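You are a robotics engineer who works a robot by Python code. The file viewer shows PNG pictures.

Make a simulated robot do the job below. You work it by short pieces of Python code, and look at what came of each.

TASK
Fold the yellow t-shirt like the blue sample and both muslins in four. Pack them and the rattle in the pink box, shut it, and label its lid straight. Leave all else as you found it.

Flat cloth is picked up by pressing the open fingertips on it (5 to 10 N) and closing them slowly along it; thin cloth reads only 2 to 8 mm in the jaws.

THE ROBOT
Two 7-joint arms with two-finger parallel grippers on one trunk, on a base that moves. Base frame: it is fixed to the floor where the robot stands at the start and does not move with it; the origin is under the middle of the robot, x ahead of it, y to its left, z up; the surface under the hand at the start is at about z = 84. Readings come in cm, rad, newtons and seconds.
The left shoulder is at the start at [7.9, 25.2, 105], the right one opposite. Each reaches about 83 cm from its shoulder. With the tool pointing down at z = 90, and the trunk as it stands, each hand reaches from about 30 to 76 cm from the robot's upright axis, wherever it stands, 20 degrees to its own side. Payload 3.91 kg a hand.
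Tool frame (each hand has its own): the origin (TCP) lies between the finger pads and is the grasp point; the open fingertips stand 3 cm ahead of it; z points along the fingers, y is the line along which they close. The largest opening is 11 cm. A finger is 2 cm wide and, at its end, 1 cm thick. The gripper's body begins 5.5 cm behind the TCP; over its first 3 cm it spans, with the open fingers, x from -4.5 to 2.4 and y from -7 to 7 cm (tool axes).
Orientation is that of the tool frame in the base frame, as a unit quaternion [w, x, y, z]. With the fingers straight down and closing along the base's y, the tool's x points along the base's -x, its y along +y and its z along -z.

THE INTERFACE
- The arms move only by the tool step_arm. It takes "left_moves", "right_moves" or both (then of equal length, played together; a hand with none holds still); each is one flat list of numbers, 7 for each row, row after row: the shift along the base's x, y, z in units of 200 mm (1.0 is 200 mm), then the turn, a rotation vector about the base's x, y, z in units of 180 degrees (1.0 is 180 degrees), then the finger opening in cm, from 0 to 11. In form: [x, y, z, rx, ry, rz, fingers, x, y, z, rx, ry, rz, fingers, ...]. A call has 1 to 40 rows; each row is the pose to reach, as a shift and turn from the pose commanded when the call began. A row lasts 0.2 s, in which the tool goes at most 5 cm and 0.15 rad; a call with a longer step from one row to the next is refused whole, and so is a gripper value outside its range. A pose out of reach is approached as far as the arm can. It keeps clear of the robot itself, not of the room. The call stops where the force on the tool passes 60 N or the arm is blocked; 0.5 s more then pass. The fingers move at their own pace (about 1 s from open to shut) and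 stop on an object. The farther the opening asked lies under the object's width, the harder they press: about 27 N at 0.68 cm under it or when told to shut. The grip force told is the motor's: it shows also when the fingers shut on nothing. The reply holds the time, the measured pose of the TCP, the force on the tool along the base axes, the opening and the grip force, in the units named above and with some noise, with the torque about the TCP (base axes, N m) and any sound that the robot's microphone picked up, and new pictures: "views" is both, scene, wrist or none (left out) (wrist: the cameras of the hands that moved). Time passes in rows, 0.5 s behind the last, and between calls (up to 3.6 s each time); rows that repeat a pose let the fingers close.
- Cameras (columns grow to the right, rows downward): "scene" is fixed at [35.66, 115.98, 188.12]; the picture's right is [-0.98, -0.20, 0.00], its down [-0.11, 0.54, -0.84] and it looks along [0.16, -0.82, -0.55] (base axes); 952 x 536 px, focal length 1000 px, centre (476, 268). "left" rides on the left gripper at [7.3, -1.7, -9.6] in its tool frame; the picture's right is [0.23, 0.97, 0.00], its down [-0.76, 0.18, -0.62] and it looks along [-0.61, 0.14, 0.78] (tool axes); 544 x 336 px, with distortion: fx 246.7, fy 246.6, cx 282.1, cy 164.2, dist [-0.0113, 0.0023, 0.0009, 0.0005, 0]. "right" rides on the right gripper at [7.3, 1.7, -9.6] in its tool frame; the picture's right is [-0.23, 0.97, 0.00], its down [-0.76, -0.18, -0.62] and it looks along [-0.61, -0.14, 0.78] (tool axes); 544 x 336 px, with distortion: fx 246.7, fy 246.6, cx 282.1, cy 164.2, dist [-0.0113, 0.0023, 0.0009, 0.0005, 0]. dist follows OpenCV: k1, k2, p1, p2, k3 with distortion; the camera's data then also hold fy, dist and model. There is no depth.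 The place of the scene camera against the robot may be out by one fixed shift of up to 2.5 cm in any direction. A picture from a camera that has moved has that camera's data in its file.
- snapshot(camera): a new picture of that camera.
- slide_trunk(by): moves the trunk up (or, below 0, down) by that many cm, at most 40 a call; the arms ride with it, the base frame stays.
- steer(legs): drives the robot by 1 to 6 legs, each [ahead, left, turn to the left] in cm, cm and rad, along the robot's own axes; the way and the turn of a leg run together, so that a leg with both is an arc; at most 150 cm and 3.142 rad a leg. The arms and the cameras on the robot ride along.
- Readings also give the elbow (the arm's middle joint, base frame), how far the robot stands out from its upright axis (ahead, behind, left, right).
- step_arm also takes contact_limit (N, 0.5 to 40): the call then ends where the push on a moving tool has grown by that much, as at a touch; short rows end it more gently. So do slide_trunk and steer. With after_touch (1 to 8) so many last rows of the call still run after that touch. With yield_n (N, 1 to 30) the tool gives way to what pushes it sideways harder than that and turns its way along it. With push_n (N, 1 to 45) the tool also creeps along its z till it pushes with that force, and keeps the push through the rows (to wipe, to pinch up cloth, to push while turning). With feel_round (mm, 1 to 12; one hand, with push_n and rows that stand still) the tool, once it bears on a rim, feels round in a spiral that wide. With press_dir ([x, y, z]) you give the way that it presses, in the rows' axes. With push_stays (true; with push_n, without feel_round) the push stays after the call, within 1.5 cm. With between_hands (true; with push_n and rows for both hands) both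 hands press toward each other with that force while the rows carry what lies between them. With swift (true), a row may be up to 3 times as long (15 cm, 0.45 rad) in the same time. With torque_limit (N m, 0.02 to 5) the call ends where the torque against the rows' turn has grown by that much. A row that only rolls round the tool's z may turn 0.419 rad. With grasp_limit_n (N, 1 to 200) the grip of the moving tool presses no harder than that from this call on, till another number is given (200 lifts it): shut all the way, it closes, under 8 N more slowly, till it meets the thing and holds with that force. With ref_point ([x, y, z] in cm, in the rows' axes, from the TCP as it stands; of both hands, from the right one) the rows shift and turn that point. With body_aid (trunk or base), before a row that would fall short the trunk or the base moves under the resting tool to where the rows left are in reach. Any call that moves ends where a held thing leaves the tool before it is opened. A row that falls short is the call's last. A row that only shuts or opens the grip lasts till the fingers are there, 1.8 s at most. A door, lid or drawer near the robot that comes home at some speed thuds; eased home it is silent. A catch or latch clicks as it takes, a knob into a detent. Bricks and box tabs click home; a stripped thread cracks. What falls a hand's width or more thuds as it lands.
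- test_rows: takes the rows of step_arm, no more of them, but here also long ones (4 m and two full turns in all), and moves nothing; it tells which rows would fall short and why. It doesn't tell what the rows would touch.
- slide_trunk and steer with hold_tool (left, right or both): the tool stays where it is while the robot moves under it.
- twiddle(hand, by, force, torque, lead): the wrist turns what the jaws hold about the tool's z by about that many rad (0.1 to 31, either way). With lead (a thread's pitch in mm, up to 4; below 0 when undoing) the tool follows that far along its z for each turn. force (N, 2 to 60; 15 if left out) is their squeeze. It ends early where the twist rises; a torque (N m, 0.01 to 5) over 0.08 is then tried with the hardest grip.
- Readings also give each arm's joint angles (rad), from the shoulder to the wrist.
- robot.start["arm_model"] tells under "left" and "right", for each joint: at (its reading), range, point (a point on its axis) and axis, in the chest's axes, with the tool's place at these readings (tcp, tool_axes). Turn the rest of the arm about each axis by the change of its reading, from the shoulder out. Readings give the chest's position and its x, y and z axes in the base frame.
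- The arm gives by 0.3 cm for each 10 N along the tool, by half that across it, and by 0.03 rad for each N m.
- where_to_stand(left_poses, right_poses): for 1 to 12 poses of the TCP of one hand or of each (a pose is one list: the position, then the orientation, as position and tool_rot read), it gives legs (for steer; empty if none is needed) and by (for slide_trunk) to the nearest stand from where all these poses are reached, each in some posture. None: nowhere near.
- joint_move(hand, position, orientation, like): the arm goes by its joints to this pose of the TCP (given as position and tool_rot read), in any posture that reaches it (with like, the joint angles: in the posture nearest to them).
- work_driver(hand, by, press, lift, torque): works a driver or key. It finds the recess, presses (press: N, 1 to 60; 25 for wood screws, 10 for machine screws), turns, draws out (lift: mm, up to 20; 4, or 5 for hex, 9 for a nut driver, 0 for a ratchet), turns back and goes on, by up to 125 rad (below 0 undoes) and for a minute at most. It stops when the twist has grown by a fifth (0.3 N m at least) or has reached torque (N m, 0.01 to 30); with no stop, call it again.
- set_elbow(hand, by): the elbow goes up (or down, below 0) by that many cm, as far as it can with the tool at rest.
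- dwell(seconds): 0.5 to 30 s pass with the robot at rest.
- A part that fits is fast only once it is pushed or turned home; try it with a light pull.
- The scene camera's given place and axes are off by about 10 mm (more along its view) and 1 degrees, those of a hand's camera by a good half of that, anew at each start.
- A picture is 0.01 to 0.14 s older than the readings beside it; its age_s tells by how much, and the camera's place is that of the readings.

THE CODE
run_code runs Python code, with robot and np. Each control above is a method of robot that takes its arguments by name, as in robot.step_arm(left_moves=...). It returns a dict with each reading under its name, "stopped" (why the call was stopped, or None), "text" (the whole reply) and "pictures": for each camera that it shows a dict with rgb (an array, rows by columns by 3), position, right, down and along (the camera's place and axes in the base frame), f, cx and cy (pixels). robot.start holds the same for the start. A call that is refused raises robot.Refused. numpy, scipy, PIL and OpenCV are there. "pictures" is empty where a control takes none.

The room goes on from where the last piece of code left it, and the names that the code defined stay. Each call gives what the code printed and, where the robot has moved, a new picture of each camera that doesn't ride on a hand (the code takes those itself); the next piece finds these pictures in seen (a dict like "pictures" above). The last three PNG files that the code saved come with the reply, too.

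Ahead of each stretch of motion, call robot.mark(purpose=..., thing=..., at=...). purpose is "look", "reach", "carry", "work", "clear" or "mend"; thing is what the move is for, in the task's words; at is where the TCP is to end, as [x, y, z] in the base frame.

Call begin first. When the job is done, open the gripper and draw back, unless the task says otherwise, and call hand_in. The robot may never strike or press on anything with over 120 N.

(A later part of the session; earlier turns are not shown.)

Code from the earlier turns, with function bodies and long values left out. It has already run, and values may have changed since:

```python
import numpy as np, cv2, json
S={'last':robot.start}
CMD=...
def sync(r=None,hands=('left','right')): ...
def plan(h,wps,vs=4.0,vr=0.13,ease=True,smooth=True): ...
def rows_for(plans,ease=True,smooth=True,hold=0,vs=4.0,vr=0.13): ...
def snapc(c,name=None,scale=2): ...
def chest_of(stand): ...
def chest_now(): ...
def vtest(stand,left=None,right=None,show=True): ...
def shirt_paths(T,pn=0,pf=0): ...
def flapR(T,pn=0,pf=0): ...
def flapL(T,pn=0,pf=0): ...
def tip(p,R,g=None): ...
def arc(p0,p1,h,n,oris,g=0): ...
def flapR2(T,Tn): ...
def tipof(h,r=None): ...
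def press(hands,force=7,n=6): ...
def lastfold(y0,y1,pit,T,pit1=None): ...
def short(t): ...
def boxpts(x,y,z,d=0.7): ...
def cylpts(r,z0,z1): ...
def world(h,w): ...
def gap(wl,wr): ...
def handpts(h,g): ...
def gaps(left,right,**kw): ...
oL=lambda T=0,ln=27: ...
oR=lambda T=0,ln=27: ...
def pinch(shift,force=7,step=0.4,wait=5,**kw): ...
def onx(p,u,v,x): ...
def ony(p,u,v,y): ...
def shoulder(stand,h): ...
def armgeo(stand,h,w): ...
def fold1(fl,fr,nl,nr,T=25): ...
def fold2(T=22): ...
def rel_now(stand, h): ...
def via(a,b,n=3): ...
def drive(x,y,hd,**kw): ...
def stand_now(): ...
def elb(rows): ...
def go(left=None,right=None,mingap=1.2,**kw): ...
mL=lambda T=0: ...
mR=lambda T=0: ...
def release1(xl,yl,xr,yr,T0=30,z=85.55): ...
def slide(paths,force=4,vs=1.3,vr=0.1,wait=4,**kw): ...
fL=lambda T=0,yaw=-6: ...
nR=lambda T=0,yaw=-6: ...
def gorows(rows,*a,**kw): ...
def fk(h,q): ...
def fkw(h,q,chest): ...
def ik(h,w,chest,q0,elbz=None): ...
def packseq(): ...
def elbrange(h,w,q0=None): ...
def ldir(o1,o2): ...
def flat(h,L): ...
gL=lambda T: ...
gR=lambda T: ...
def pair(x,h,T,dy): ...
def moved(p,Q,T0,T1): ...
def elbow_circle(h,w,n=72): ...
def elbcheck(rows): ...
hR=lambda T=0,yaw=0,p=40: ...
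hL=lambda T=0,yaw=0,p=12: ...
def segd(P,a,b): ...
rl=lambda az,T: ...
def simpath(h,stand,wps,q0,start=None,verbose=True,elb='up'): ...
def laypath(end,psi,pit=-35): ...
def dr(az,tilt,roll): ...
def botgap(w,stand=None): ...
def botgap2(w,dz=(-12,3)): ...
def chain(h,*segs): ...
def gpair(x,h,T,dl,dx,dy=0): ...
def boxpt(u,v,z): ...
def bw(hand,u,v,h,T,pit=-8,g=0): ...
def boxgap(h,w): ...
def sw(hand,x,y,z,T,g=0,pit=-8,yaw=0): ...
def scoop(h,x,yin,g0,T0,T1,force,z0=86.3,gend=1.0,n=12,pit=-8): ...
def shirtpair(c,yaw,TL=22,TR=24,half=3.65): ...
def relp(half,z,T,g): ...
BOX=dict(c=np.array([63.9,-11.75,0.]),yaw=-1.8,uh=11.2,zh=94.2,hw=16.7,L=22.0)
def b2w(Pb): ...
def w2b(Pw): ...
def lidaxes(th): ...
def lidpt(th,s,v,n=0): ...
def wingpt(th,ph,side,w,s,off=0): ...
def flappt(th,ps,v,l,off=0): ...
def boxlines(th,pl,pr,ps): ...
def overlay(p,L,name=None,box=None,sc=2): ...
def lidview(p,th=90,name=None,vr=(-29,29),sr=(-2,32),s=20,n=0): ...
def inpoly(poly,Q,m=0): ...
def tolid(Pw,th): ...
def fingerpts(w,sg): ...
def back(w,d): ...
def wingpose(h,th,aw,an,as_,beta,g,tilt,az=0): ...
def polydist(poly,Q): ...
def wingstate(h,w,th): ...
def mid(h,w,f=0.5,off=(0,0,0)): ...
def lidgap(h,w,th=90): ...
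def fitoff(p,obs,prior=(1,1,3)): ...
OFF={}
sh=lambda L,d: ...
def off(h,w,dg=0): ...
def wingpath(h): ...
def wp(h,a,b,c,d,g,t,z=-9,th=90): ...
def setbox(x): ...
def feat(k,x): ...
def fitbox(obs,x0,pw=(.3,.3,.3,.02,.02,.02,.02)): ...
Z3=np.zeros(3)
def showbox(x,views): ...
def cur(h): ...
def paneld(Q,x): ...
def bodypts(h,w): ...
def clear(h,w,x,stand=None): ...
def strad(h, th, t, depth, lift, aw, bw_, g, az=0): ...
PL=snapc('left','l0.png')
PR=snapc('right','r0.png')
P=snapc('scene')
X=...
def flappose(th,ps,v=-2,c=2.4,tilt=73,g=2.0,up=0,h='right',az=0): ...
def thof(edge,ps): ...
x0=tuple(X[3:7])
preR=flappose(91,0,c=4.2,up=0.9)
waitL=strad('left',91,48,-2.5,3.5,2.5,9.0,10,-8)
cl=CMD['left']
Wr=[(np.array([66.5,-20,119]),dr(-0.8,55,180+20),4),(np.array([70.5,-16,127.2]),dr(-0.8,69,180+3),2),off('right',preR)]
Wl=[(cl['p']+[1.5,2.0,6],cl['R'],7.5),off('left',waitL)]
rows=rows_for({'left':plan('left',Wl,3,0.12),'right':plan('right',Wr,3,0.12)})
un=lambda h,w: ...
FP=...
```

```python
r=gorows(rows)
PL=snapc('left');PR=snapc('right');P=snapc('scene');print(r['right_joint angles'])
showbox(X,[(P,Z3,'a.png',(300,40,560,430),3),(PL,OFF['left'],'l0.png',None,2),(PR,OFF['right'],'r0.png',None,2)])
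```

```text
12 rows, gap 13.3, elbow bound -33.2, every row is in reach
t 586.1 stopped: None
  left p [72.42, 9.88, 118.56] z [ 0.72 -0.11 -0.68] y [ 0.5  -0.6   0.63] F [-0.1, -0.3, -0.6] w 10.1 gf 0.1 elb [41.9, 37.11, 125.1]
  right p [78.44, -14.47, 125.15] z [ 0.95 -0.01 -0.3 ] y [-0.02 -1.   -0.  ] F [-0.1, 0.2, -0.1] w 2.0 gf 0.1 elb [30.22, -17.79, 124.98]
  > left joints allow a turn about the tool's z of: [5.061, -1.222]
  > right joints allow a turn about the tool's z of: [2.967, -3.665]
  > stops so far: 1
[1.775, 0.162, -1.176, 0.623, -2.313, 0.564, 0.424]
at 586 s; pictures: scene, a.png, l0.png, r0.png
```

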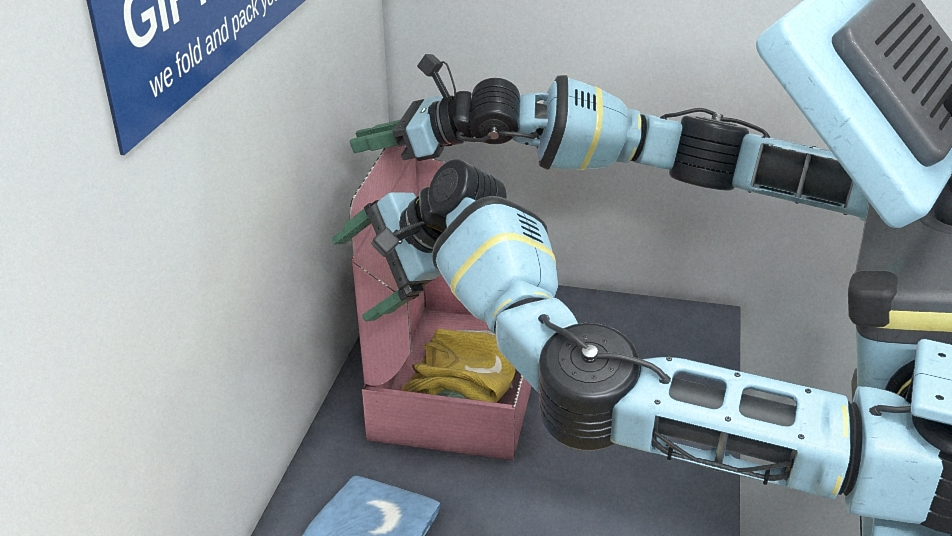

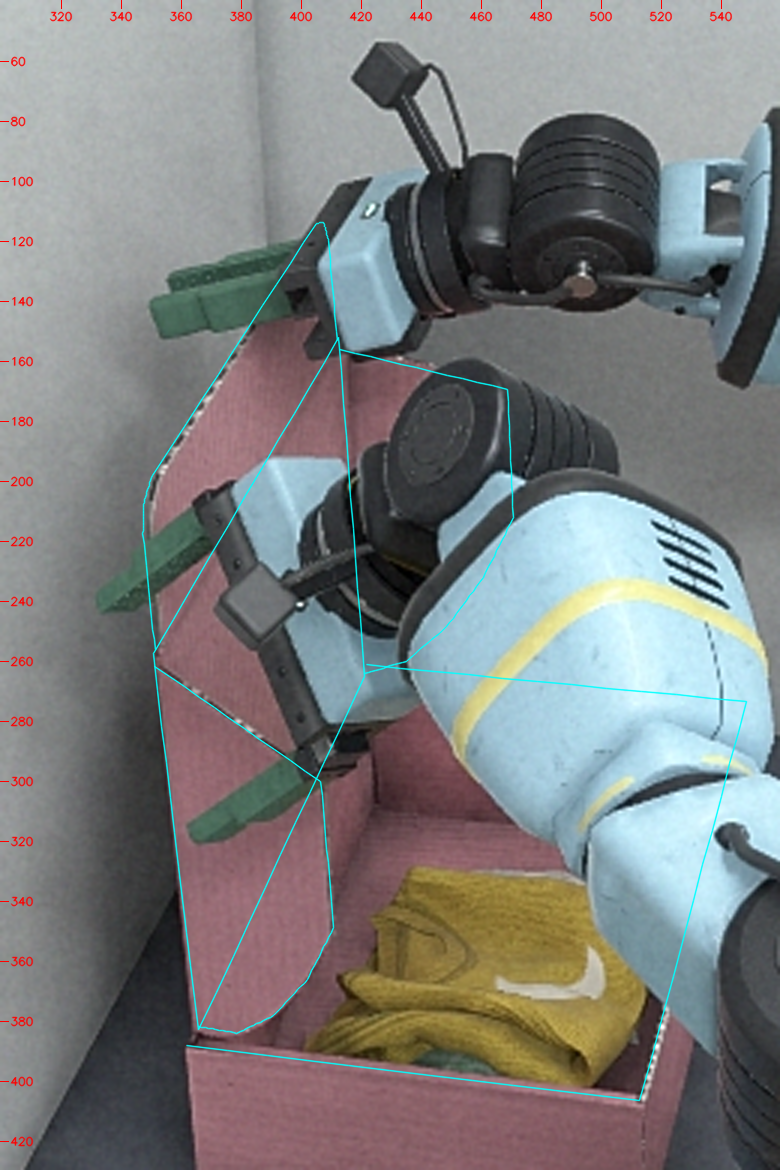

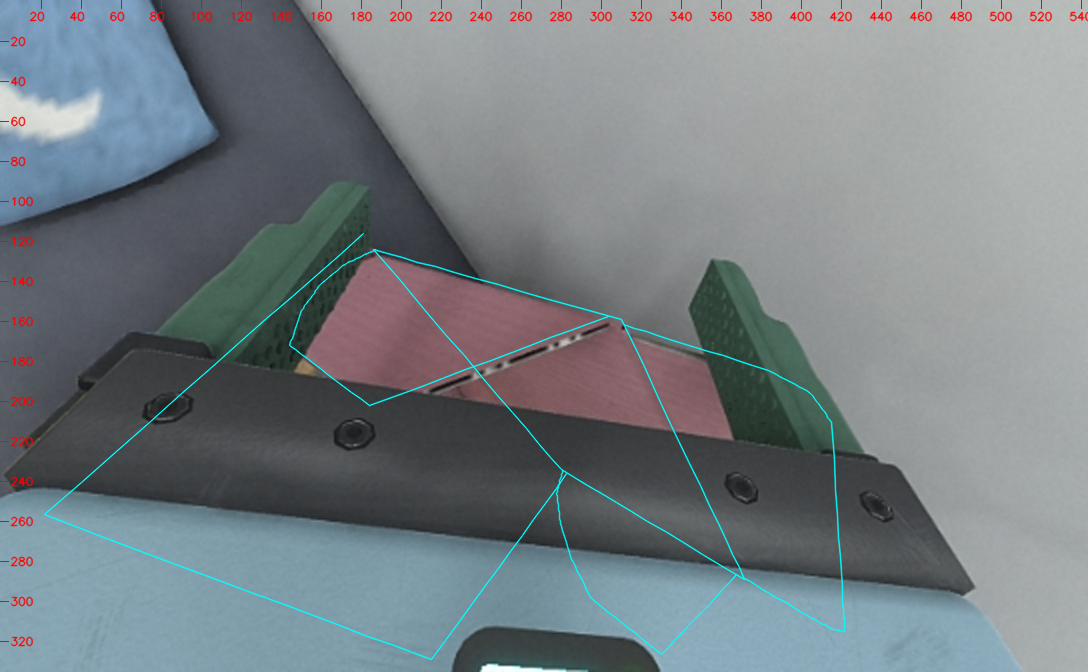

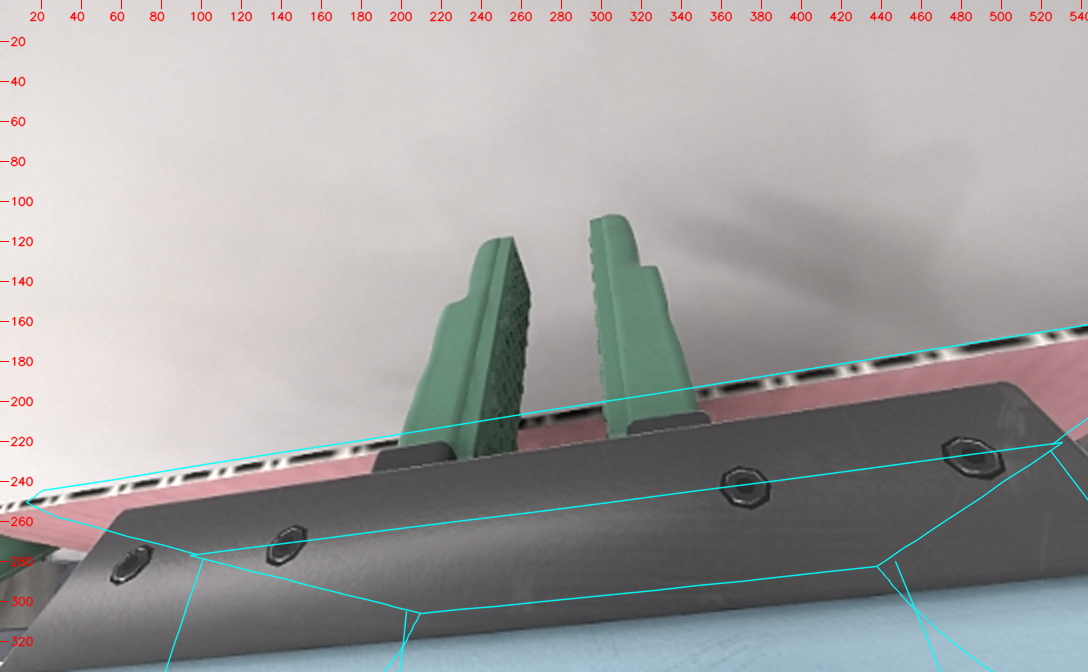

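```python
robot.mark(purpose='work',thing="pink box, lid's front flap",at=[73.4,-14.5,116.6])
W=[off('right',w) for w in (flappose(90.5,0,c=3.0,up=0.15),flappose(87,1.0,c=2.7),flappose(83.5,2,c=2.6))]
r=go(right=W,vs=1.0,vr=0.08)
PL=snapc('left');PR=snapc('right');P=snapc('scene')
Xn=X.copy();Xn[3]=83.5;Xn[6]=2
showbox(Xn,[(P,Z3,'a.png',(300,40,560,430),3),(PR,OFF['right'],'r0.png',None,2)])
```

```text
7 rows, gap 14.1, elbow bound -28.4, every row is in reach
t 587.8 stopped: None
  right p [72.77, -14.39, 124.61] z [ 0.96 -0.02 -0.29] y [-0.02 -1.    0.  ] F [0.3, 0.1, 2.4] w 2.0 gf 0.0 elb [26.91, -25.31, 122.61]
  > right joints allow a turn about the tool's z of: [2.793, -4.887]
  > stops so far: 1
at 588 s; pictures: scene, a.png, r0.png
```

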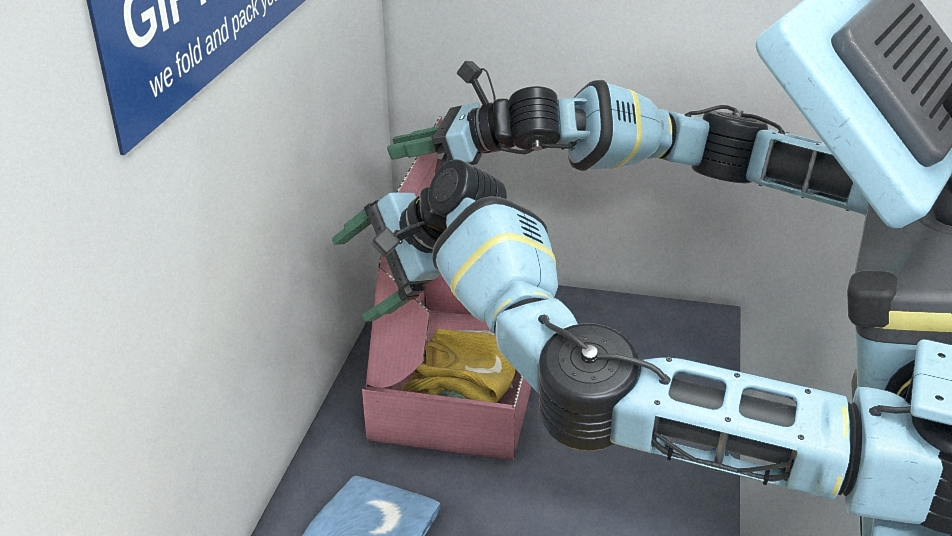

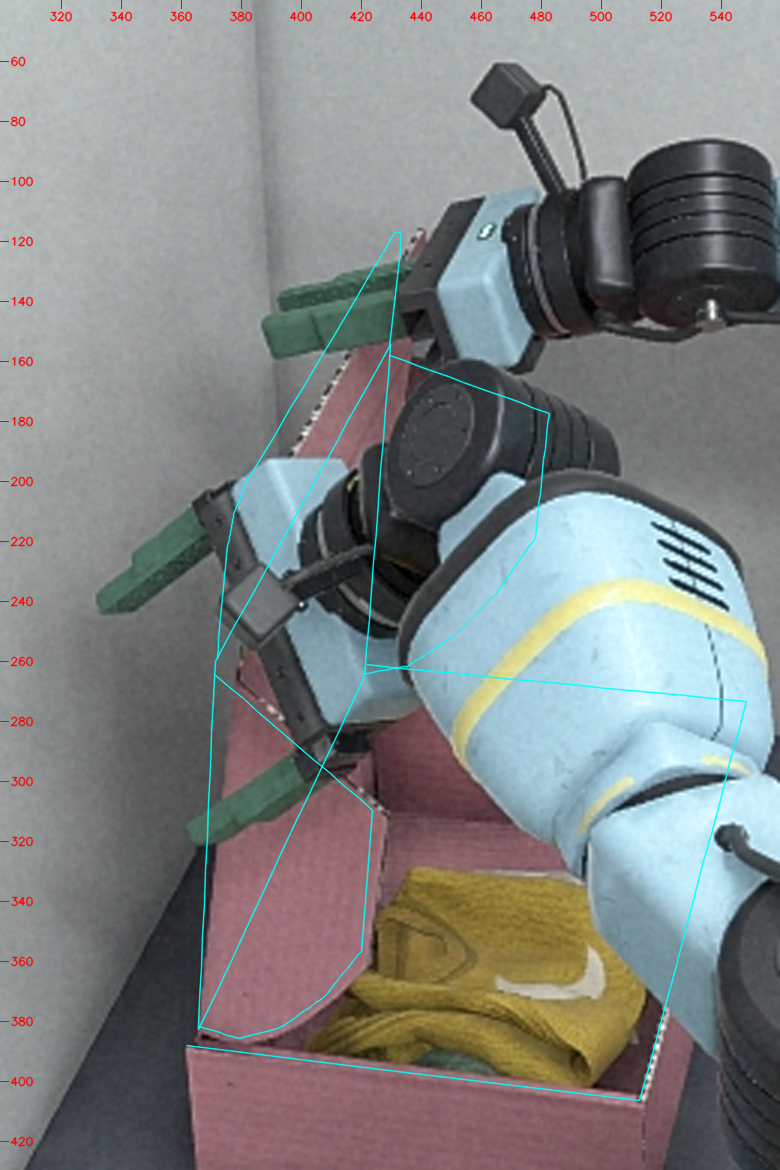

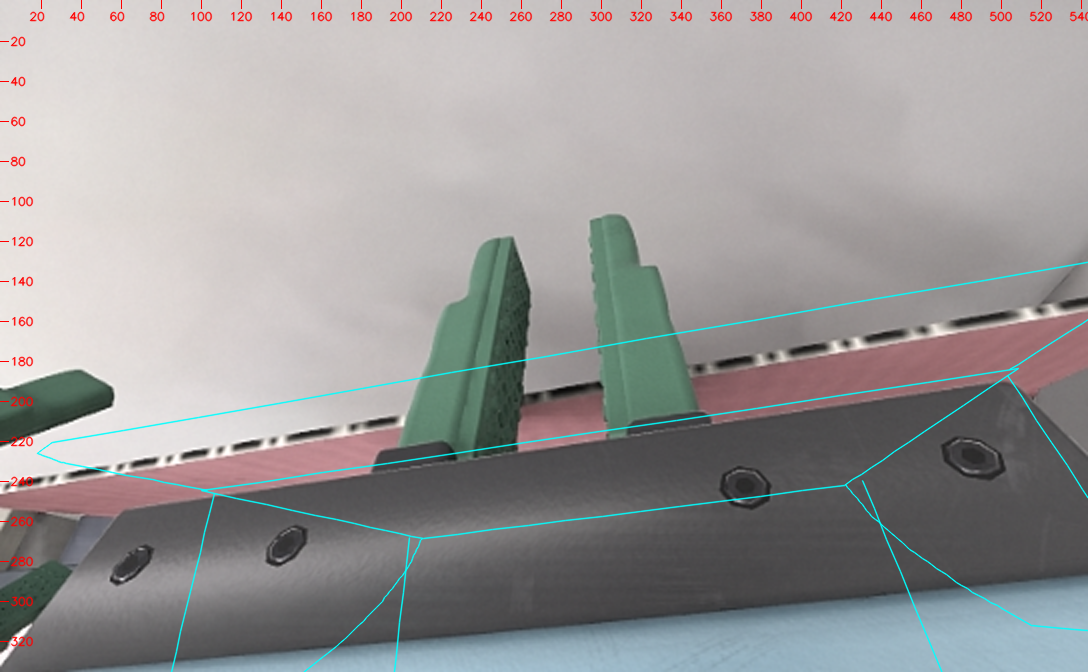

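```python
Xn=X.copy();Xn[3]=80.5;Xn[6]=0
showbox(Xn,[(P,Z3,'a.png',(350,100,470,400),4),(PL,OFF['left'],'l0.png',(140,80,400,260),4),(PR,OFF['right'],'r0.png',None,2)])
```

```text
at 588 s; pictures: a.png, l0.png, r0.png
```

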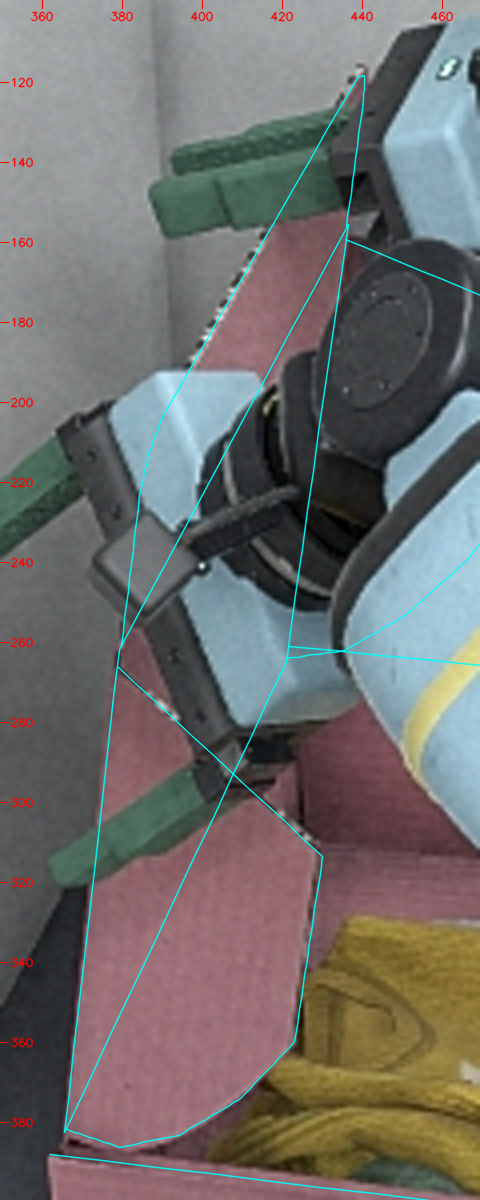

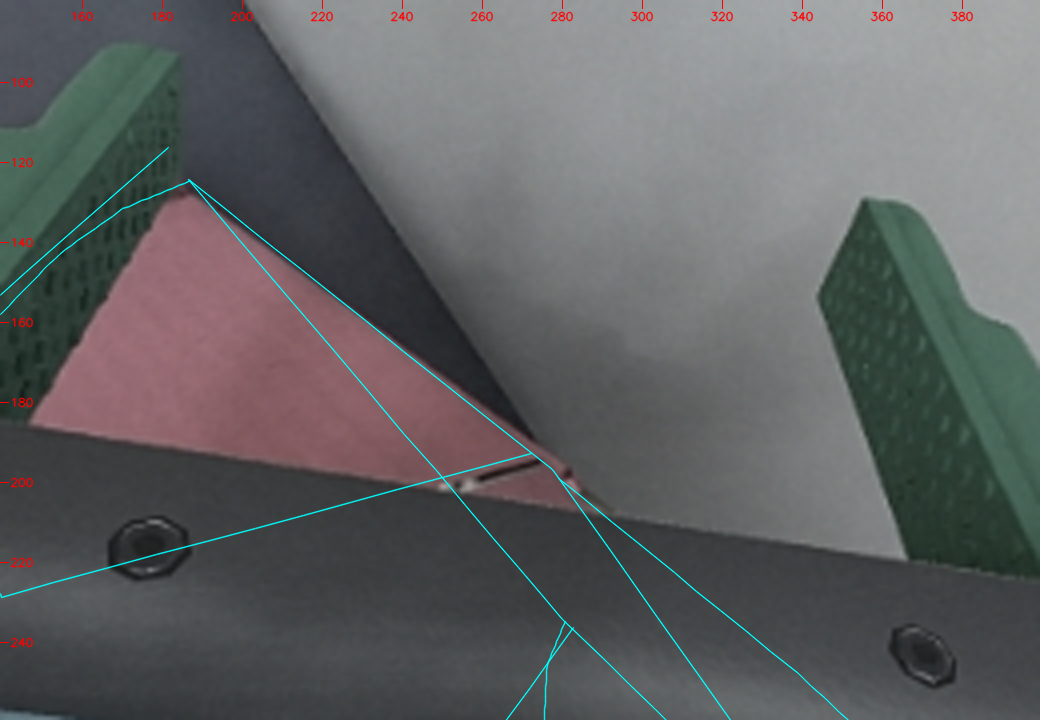

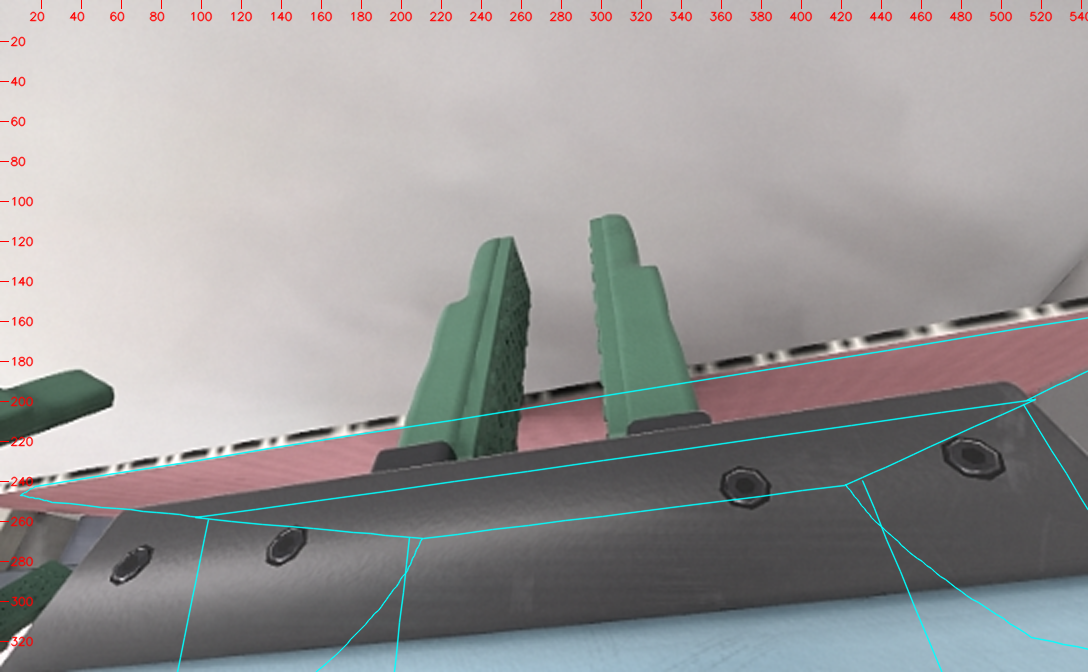

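```python
w0=flappose(80.7,0,c=3.8);DL=CMD['right']['p']-w0[0];print(np.round(DL,2))
fp=lambda *a,**k:(lambda w:(w[0]+DL,w[1],w[2]))(flappose(*a,**k))
r=go(right=[fp(76,0,c=3.8,up=0.03),fp(71,0,c=3.8,up=0.03)],vs=0.9,vr=0.08,contact_limit=8)
PL=snapc('left');PR=snapc('right');P=snapc('scene')
Xn=X.copy();Xn[3]=71;Xn[6]=0
showbox(Xn,[(P,Z3,'a.png',(350,100,500,420),4),(PR,OFF['right'],'r0.png',None,2)])
```

```text
[ 0.03  0.2  -0.09]
7 rows, gap 14.4, elbow bound -31.9, every row is in reach
t 590.2 stopped: None
  right p [67.91, -14.36, 123.38] z [ 0.96 -0.02 -0.29] y [-0.02 -1.    0.  ] F [1.4, -0.5, 3.1] w 2.0 gf 0.0 elb [24.09, -29.1, 120.71]
  > right joints allow a turn about the tool's z of: [2.793, -5.061]
  > stops so far: 1
at 590 s; pictures: scene, a.png, r0.png
```

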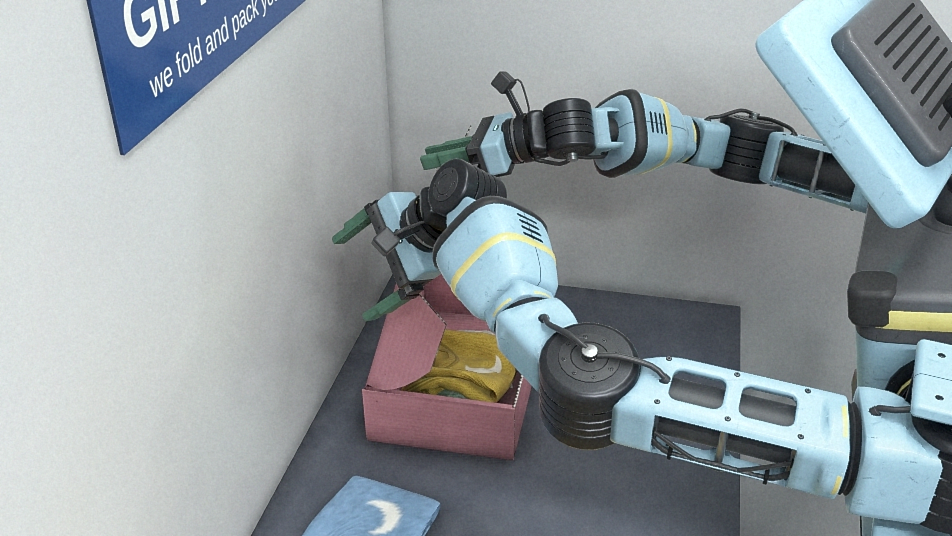

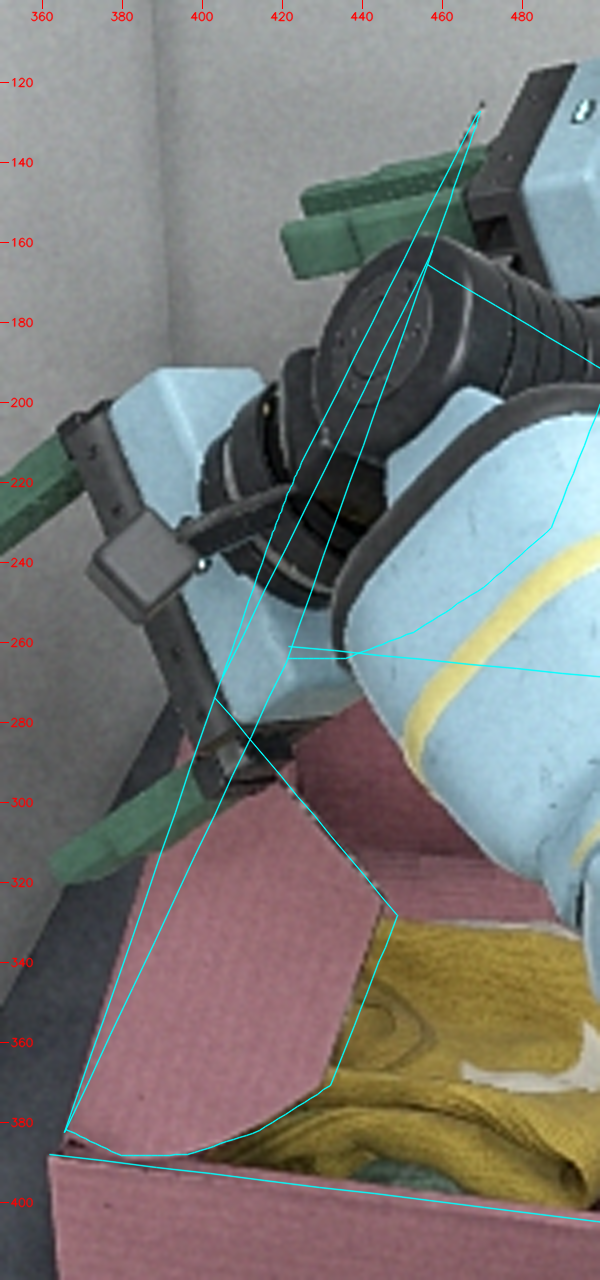

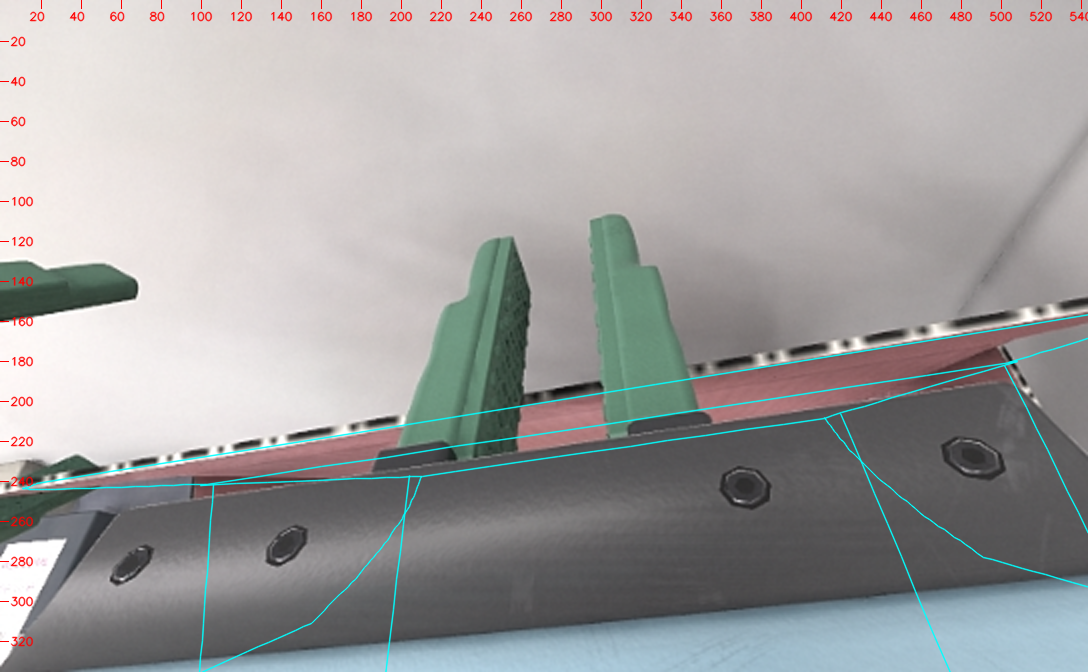

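```python
W=[fp(thof(e,ps),ps,c=3.8) for e,ps in((71.5,16),(74,30),(78,43),(81,56),(82,68))]
print([np.round(w[0],1).tolist() for w in W])
r=go(right=W,vs=0.7,vr=0.08,contact_limit=14)
PL=snapc('left');PR=snapc('right');P=snapc('scene')
Xn=X.copy();Xn[3]=thof(82,68);Xn[6]=68
showbox(Xn,[(P,Z3,'a.png',(300,100,500,420),4),(PL,OFF['left'],'l0.png',None,2),(PR,OFF['right'],'r0.png',None,2)])
```

```text
[[68.3, -14.4, 123.0], [69.7, -14.4, 122.9], [71.8, -14.5, 122.6], [73.4, -14.5, 121.8], [74.1, -14.5, 120.7]]
11 rows, gap 14.1, elbow bound -31.7, every row is in reach
t 592.1 stopped: stopped in row 5 (right hand): the force on the tool changed by as much as was asked; the commanded pose now lies on the row's line, as far along as the tool got
  right p [69.82, -14.36, 123.95] z [ 0.96 -0.02 -0.28] y [-0.02 -1.    0.  ] F [-0.5, 0.5, 5.3] w 2.0 gf 0.7 elb [25.19, -27.7, 121.2]
  > right joints allow a turn about the tool's z of: [2.793, -5.061]
  > stops so far: 1
  > stopped in row 5 (right hand): the force on the tool changed by as much as was asked; the commanded pose now lies on the row's line, as far along as the tool got
at 592 s; pictures: scene, a.png, l0.png, r0.png
```

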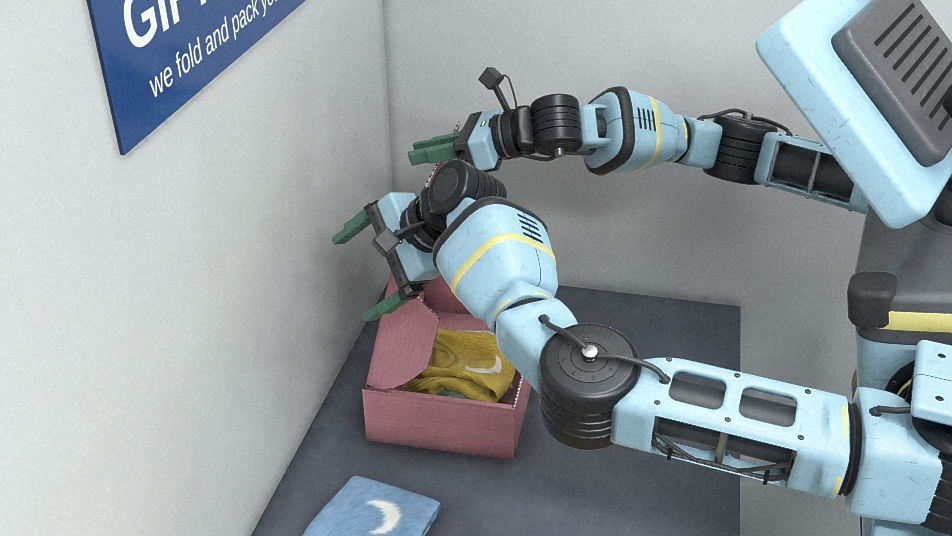

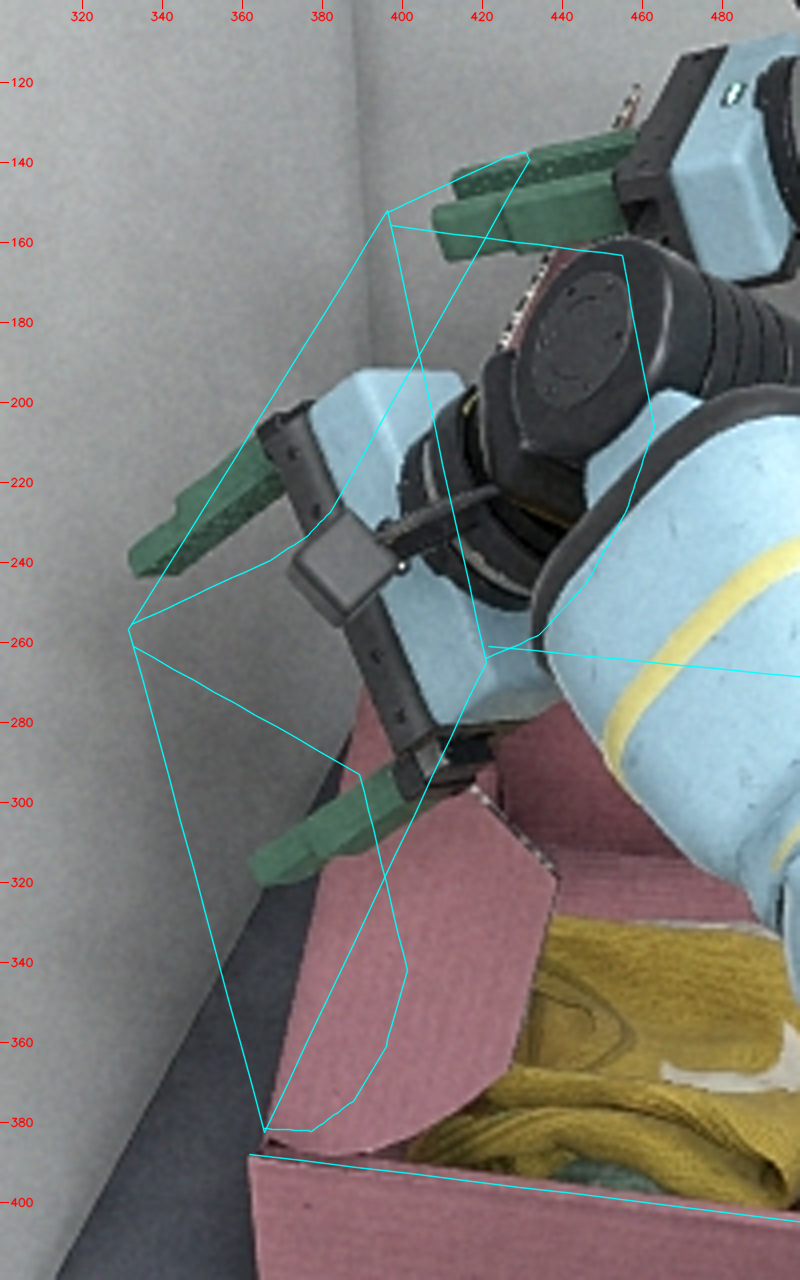

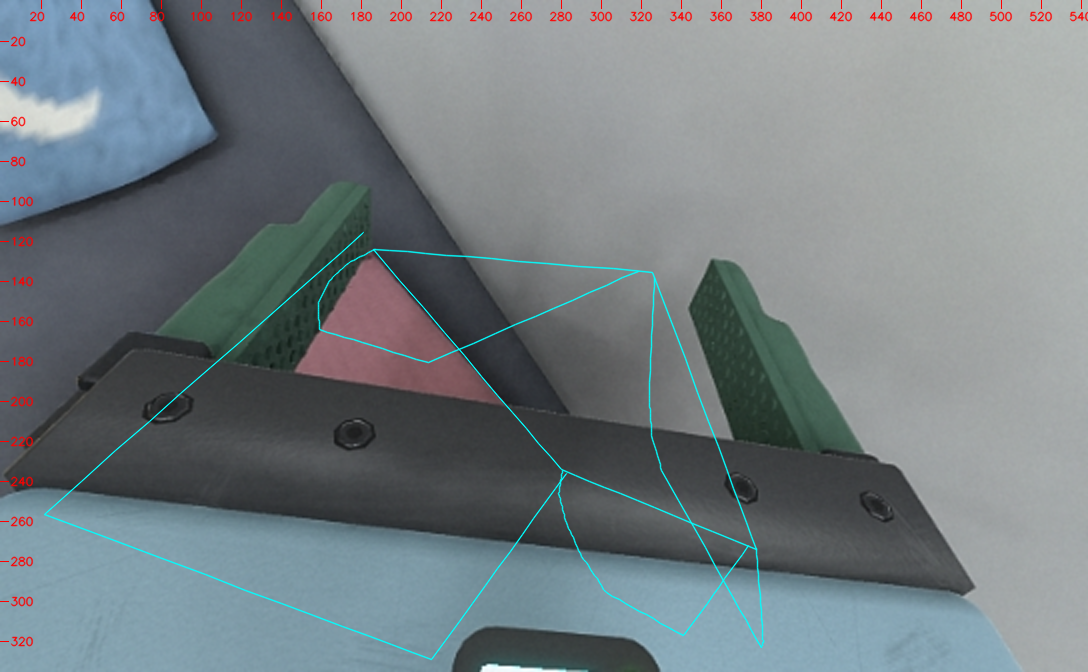

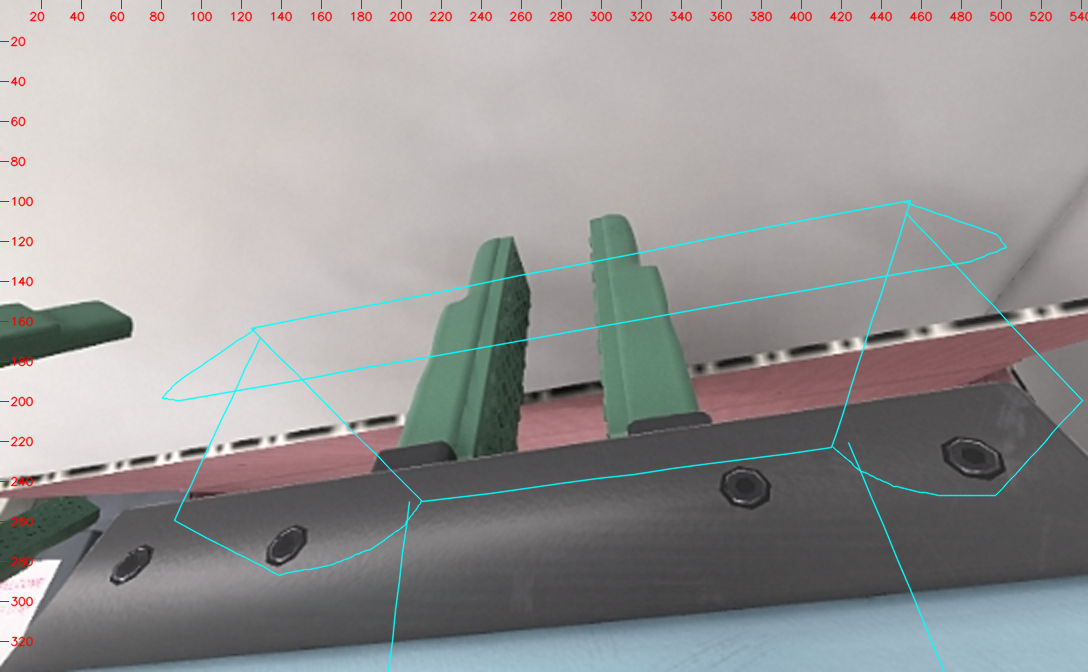

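```python
sync(hands=('right',))
e0=min(np.arange(70,80,0.05),key=lambda e:abs(fp(thof(e,2),2,c=3.8)[0][0]-CMD['right']['p'][0]));print(e0,np.round(CMD['right']['p']-fp(thof(e0,2),2,c=3.8)[0],2))
W=[fp(thof(e,ps),ps,c=3.8,up=u) for e,ps,u in((72,4,-0.08),(69.5,11,-0.14),(69,22,-0.25),(69.5,34,-0.25))]
print([np.round(w[0],2).tolist() for w in W])
r=go(right=W,vs=0.45,vr=0.08,contact_limit=24)
PL=snapc('left');PR=snapc('right');P=snapc('scene')
Xn=X.copy();Xn[3]=thof(69.5,34);Xn[6]=34
showbox(Xn,[(P,Z3,'a.png',(300,100,500,420),4),(PR,OFF['right'],'r0.png',None,2)])
```

```text
74.64999999999974 [0.01 0.09 0.25]
[[68.49, -14.43, 123.22], [67.28, -14.41, 122.65], [67.14, -14.41, 122.16], [67.58, -14.42, 121.72]]
10 rows, gap 14.5, elbow bound -32.4, every row is in reach
t 594.6 stopped: None
  right p [67.29, -14.4, 122.27] z [ 0.96 -0.01 -0.29] y [-0.01 -1.   -0.  ] F [-3.9, 0.8, 13.8] w 2.0 gf 0.0 elb [23.6, -29.39, 119.71]
  > right joints allow a turn about the tool's z of: [2.793, -5.236]
  > stops so far: 1
  !! off right [-0.29  0.02  0.55]
at 595 s; pictures: scene, a.png, r0.png
```

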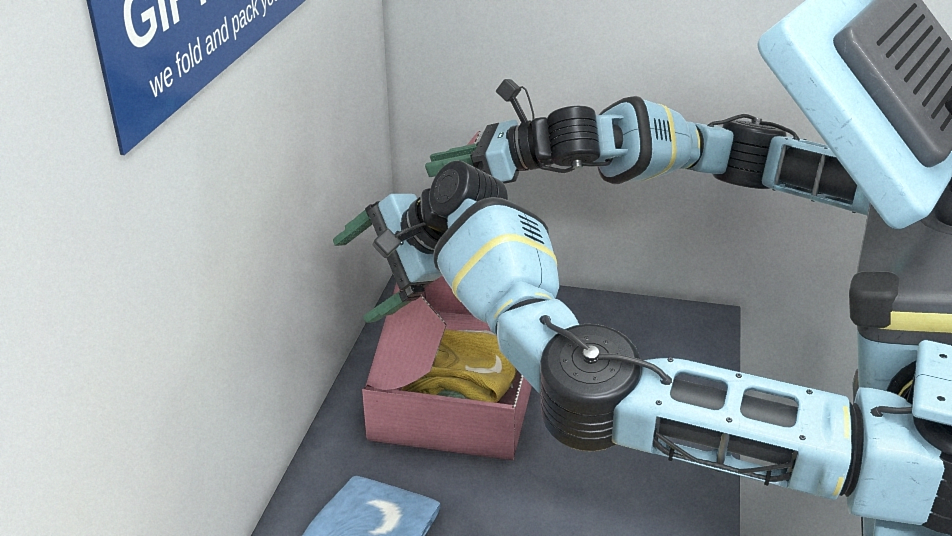

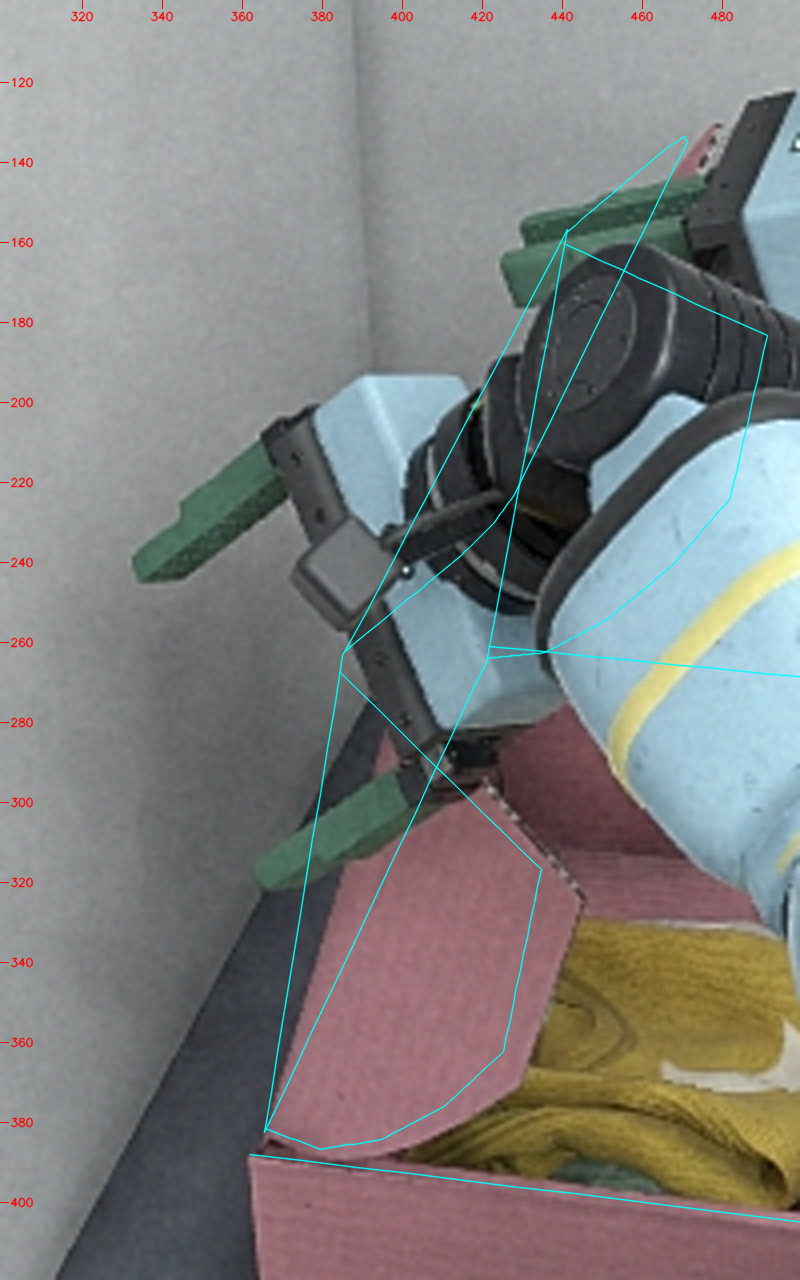

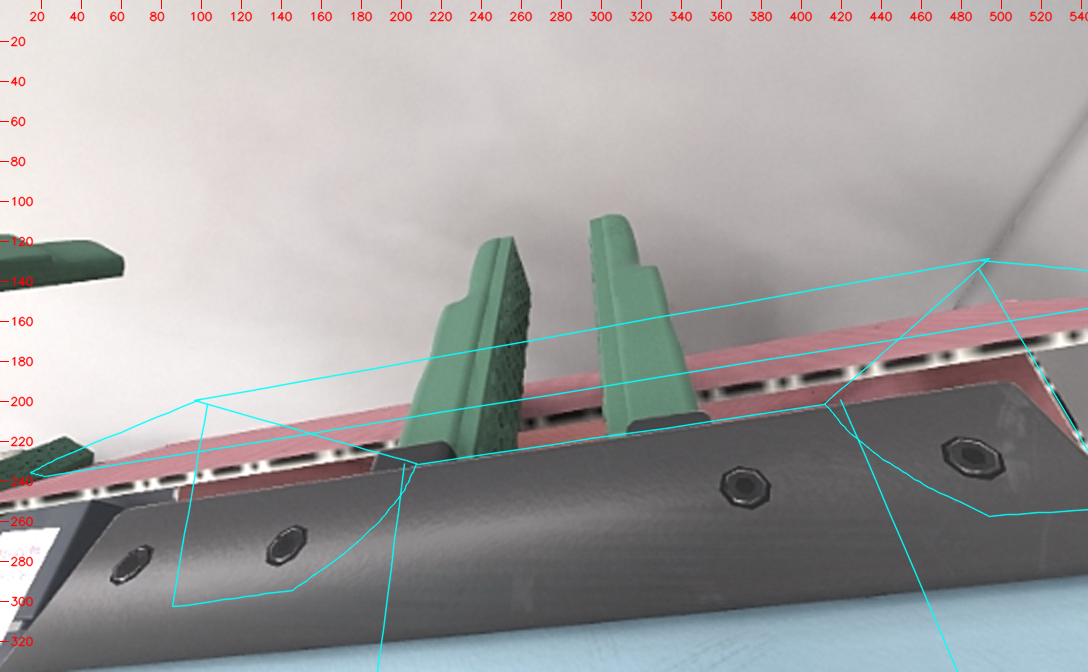

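```python
r=S['last'];now=np.array(r['right_position'])
print(np.round(now-fp(thof(67.7,20),20,c=4.5)[0],2))
W=[fp(thof(e,ps),ps,c=4.5,tilt=t,up=u) for e,ps,t,u in((69,36,75,-0.35),(73,47,78,-0.3),(77,58,80,-0.25),(79,70,81,-0.25),(79.5,82,81,-0.25))]
print([np.round(w[0],2).tolist() for w in W],CMD['right']['p'])
r=go(right=W,vs=0.6,vr=0.08,contact_limit=14)
PL=snapc('left');PR=snapc('right');P=snapc('scene')
Xn=X.copy();Xn[3]=thof(79.5,82);Xn[6]=82
showbox(Xn,[(P,Z3,'a.png',(300,100,500,420),4),(PL,OFF['left'],'l0.png',None,2),(PR,OFF['right'],'r0.png',None,2)])
```

```text
[0.13 0.01 0.24]
[[68.04, -14.42, 121.27], [70.12, -14.45, 121.33], [72.19, -14.48, 121.01], [73.33, -14.5, 120.03], [73.79, -14.5, 118.69]] [ 67.57988704 -14.41730492 121.71793944]
14 rows, gap 14.3, elbow bound -32.2, every row is in reach
t 598.2 stopped: None
  right p [73.78, -14.62, 118.76] z [ 0.99 -0.01 -0.16] y [-0.01 -1.    0.  ] F [-1.5, 0.9, 3.5] w 1.98 gf 0.0 elb [26.41, -24.7, 117.01]
  > right joints allow a turn about the tool's z of: [2.618, -4.014]
  > stops so far: 1
at 599 s; pictures: scene, a.png, l0.png, r0.png
```

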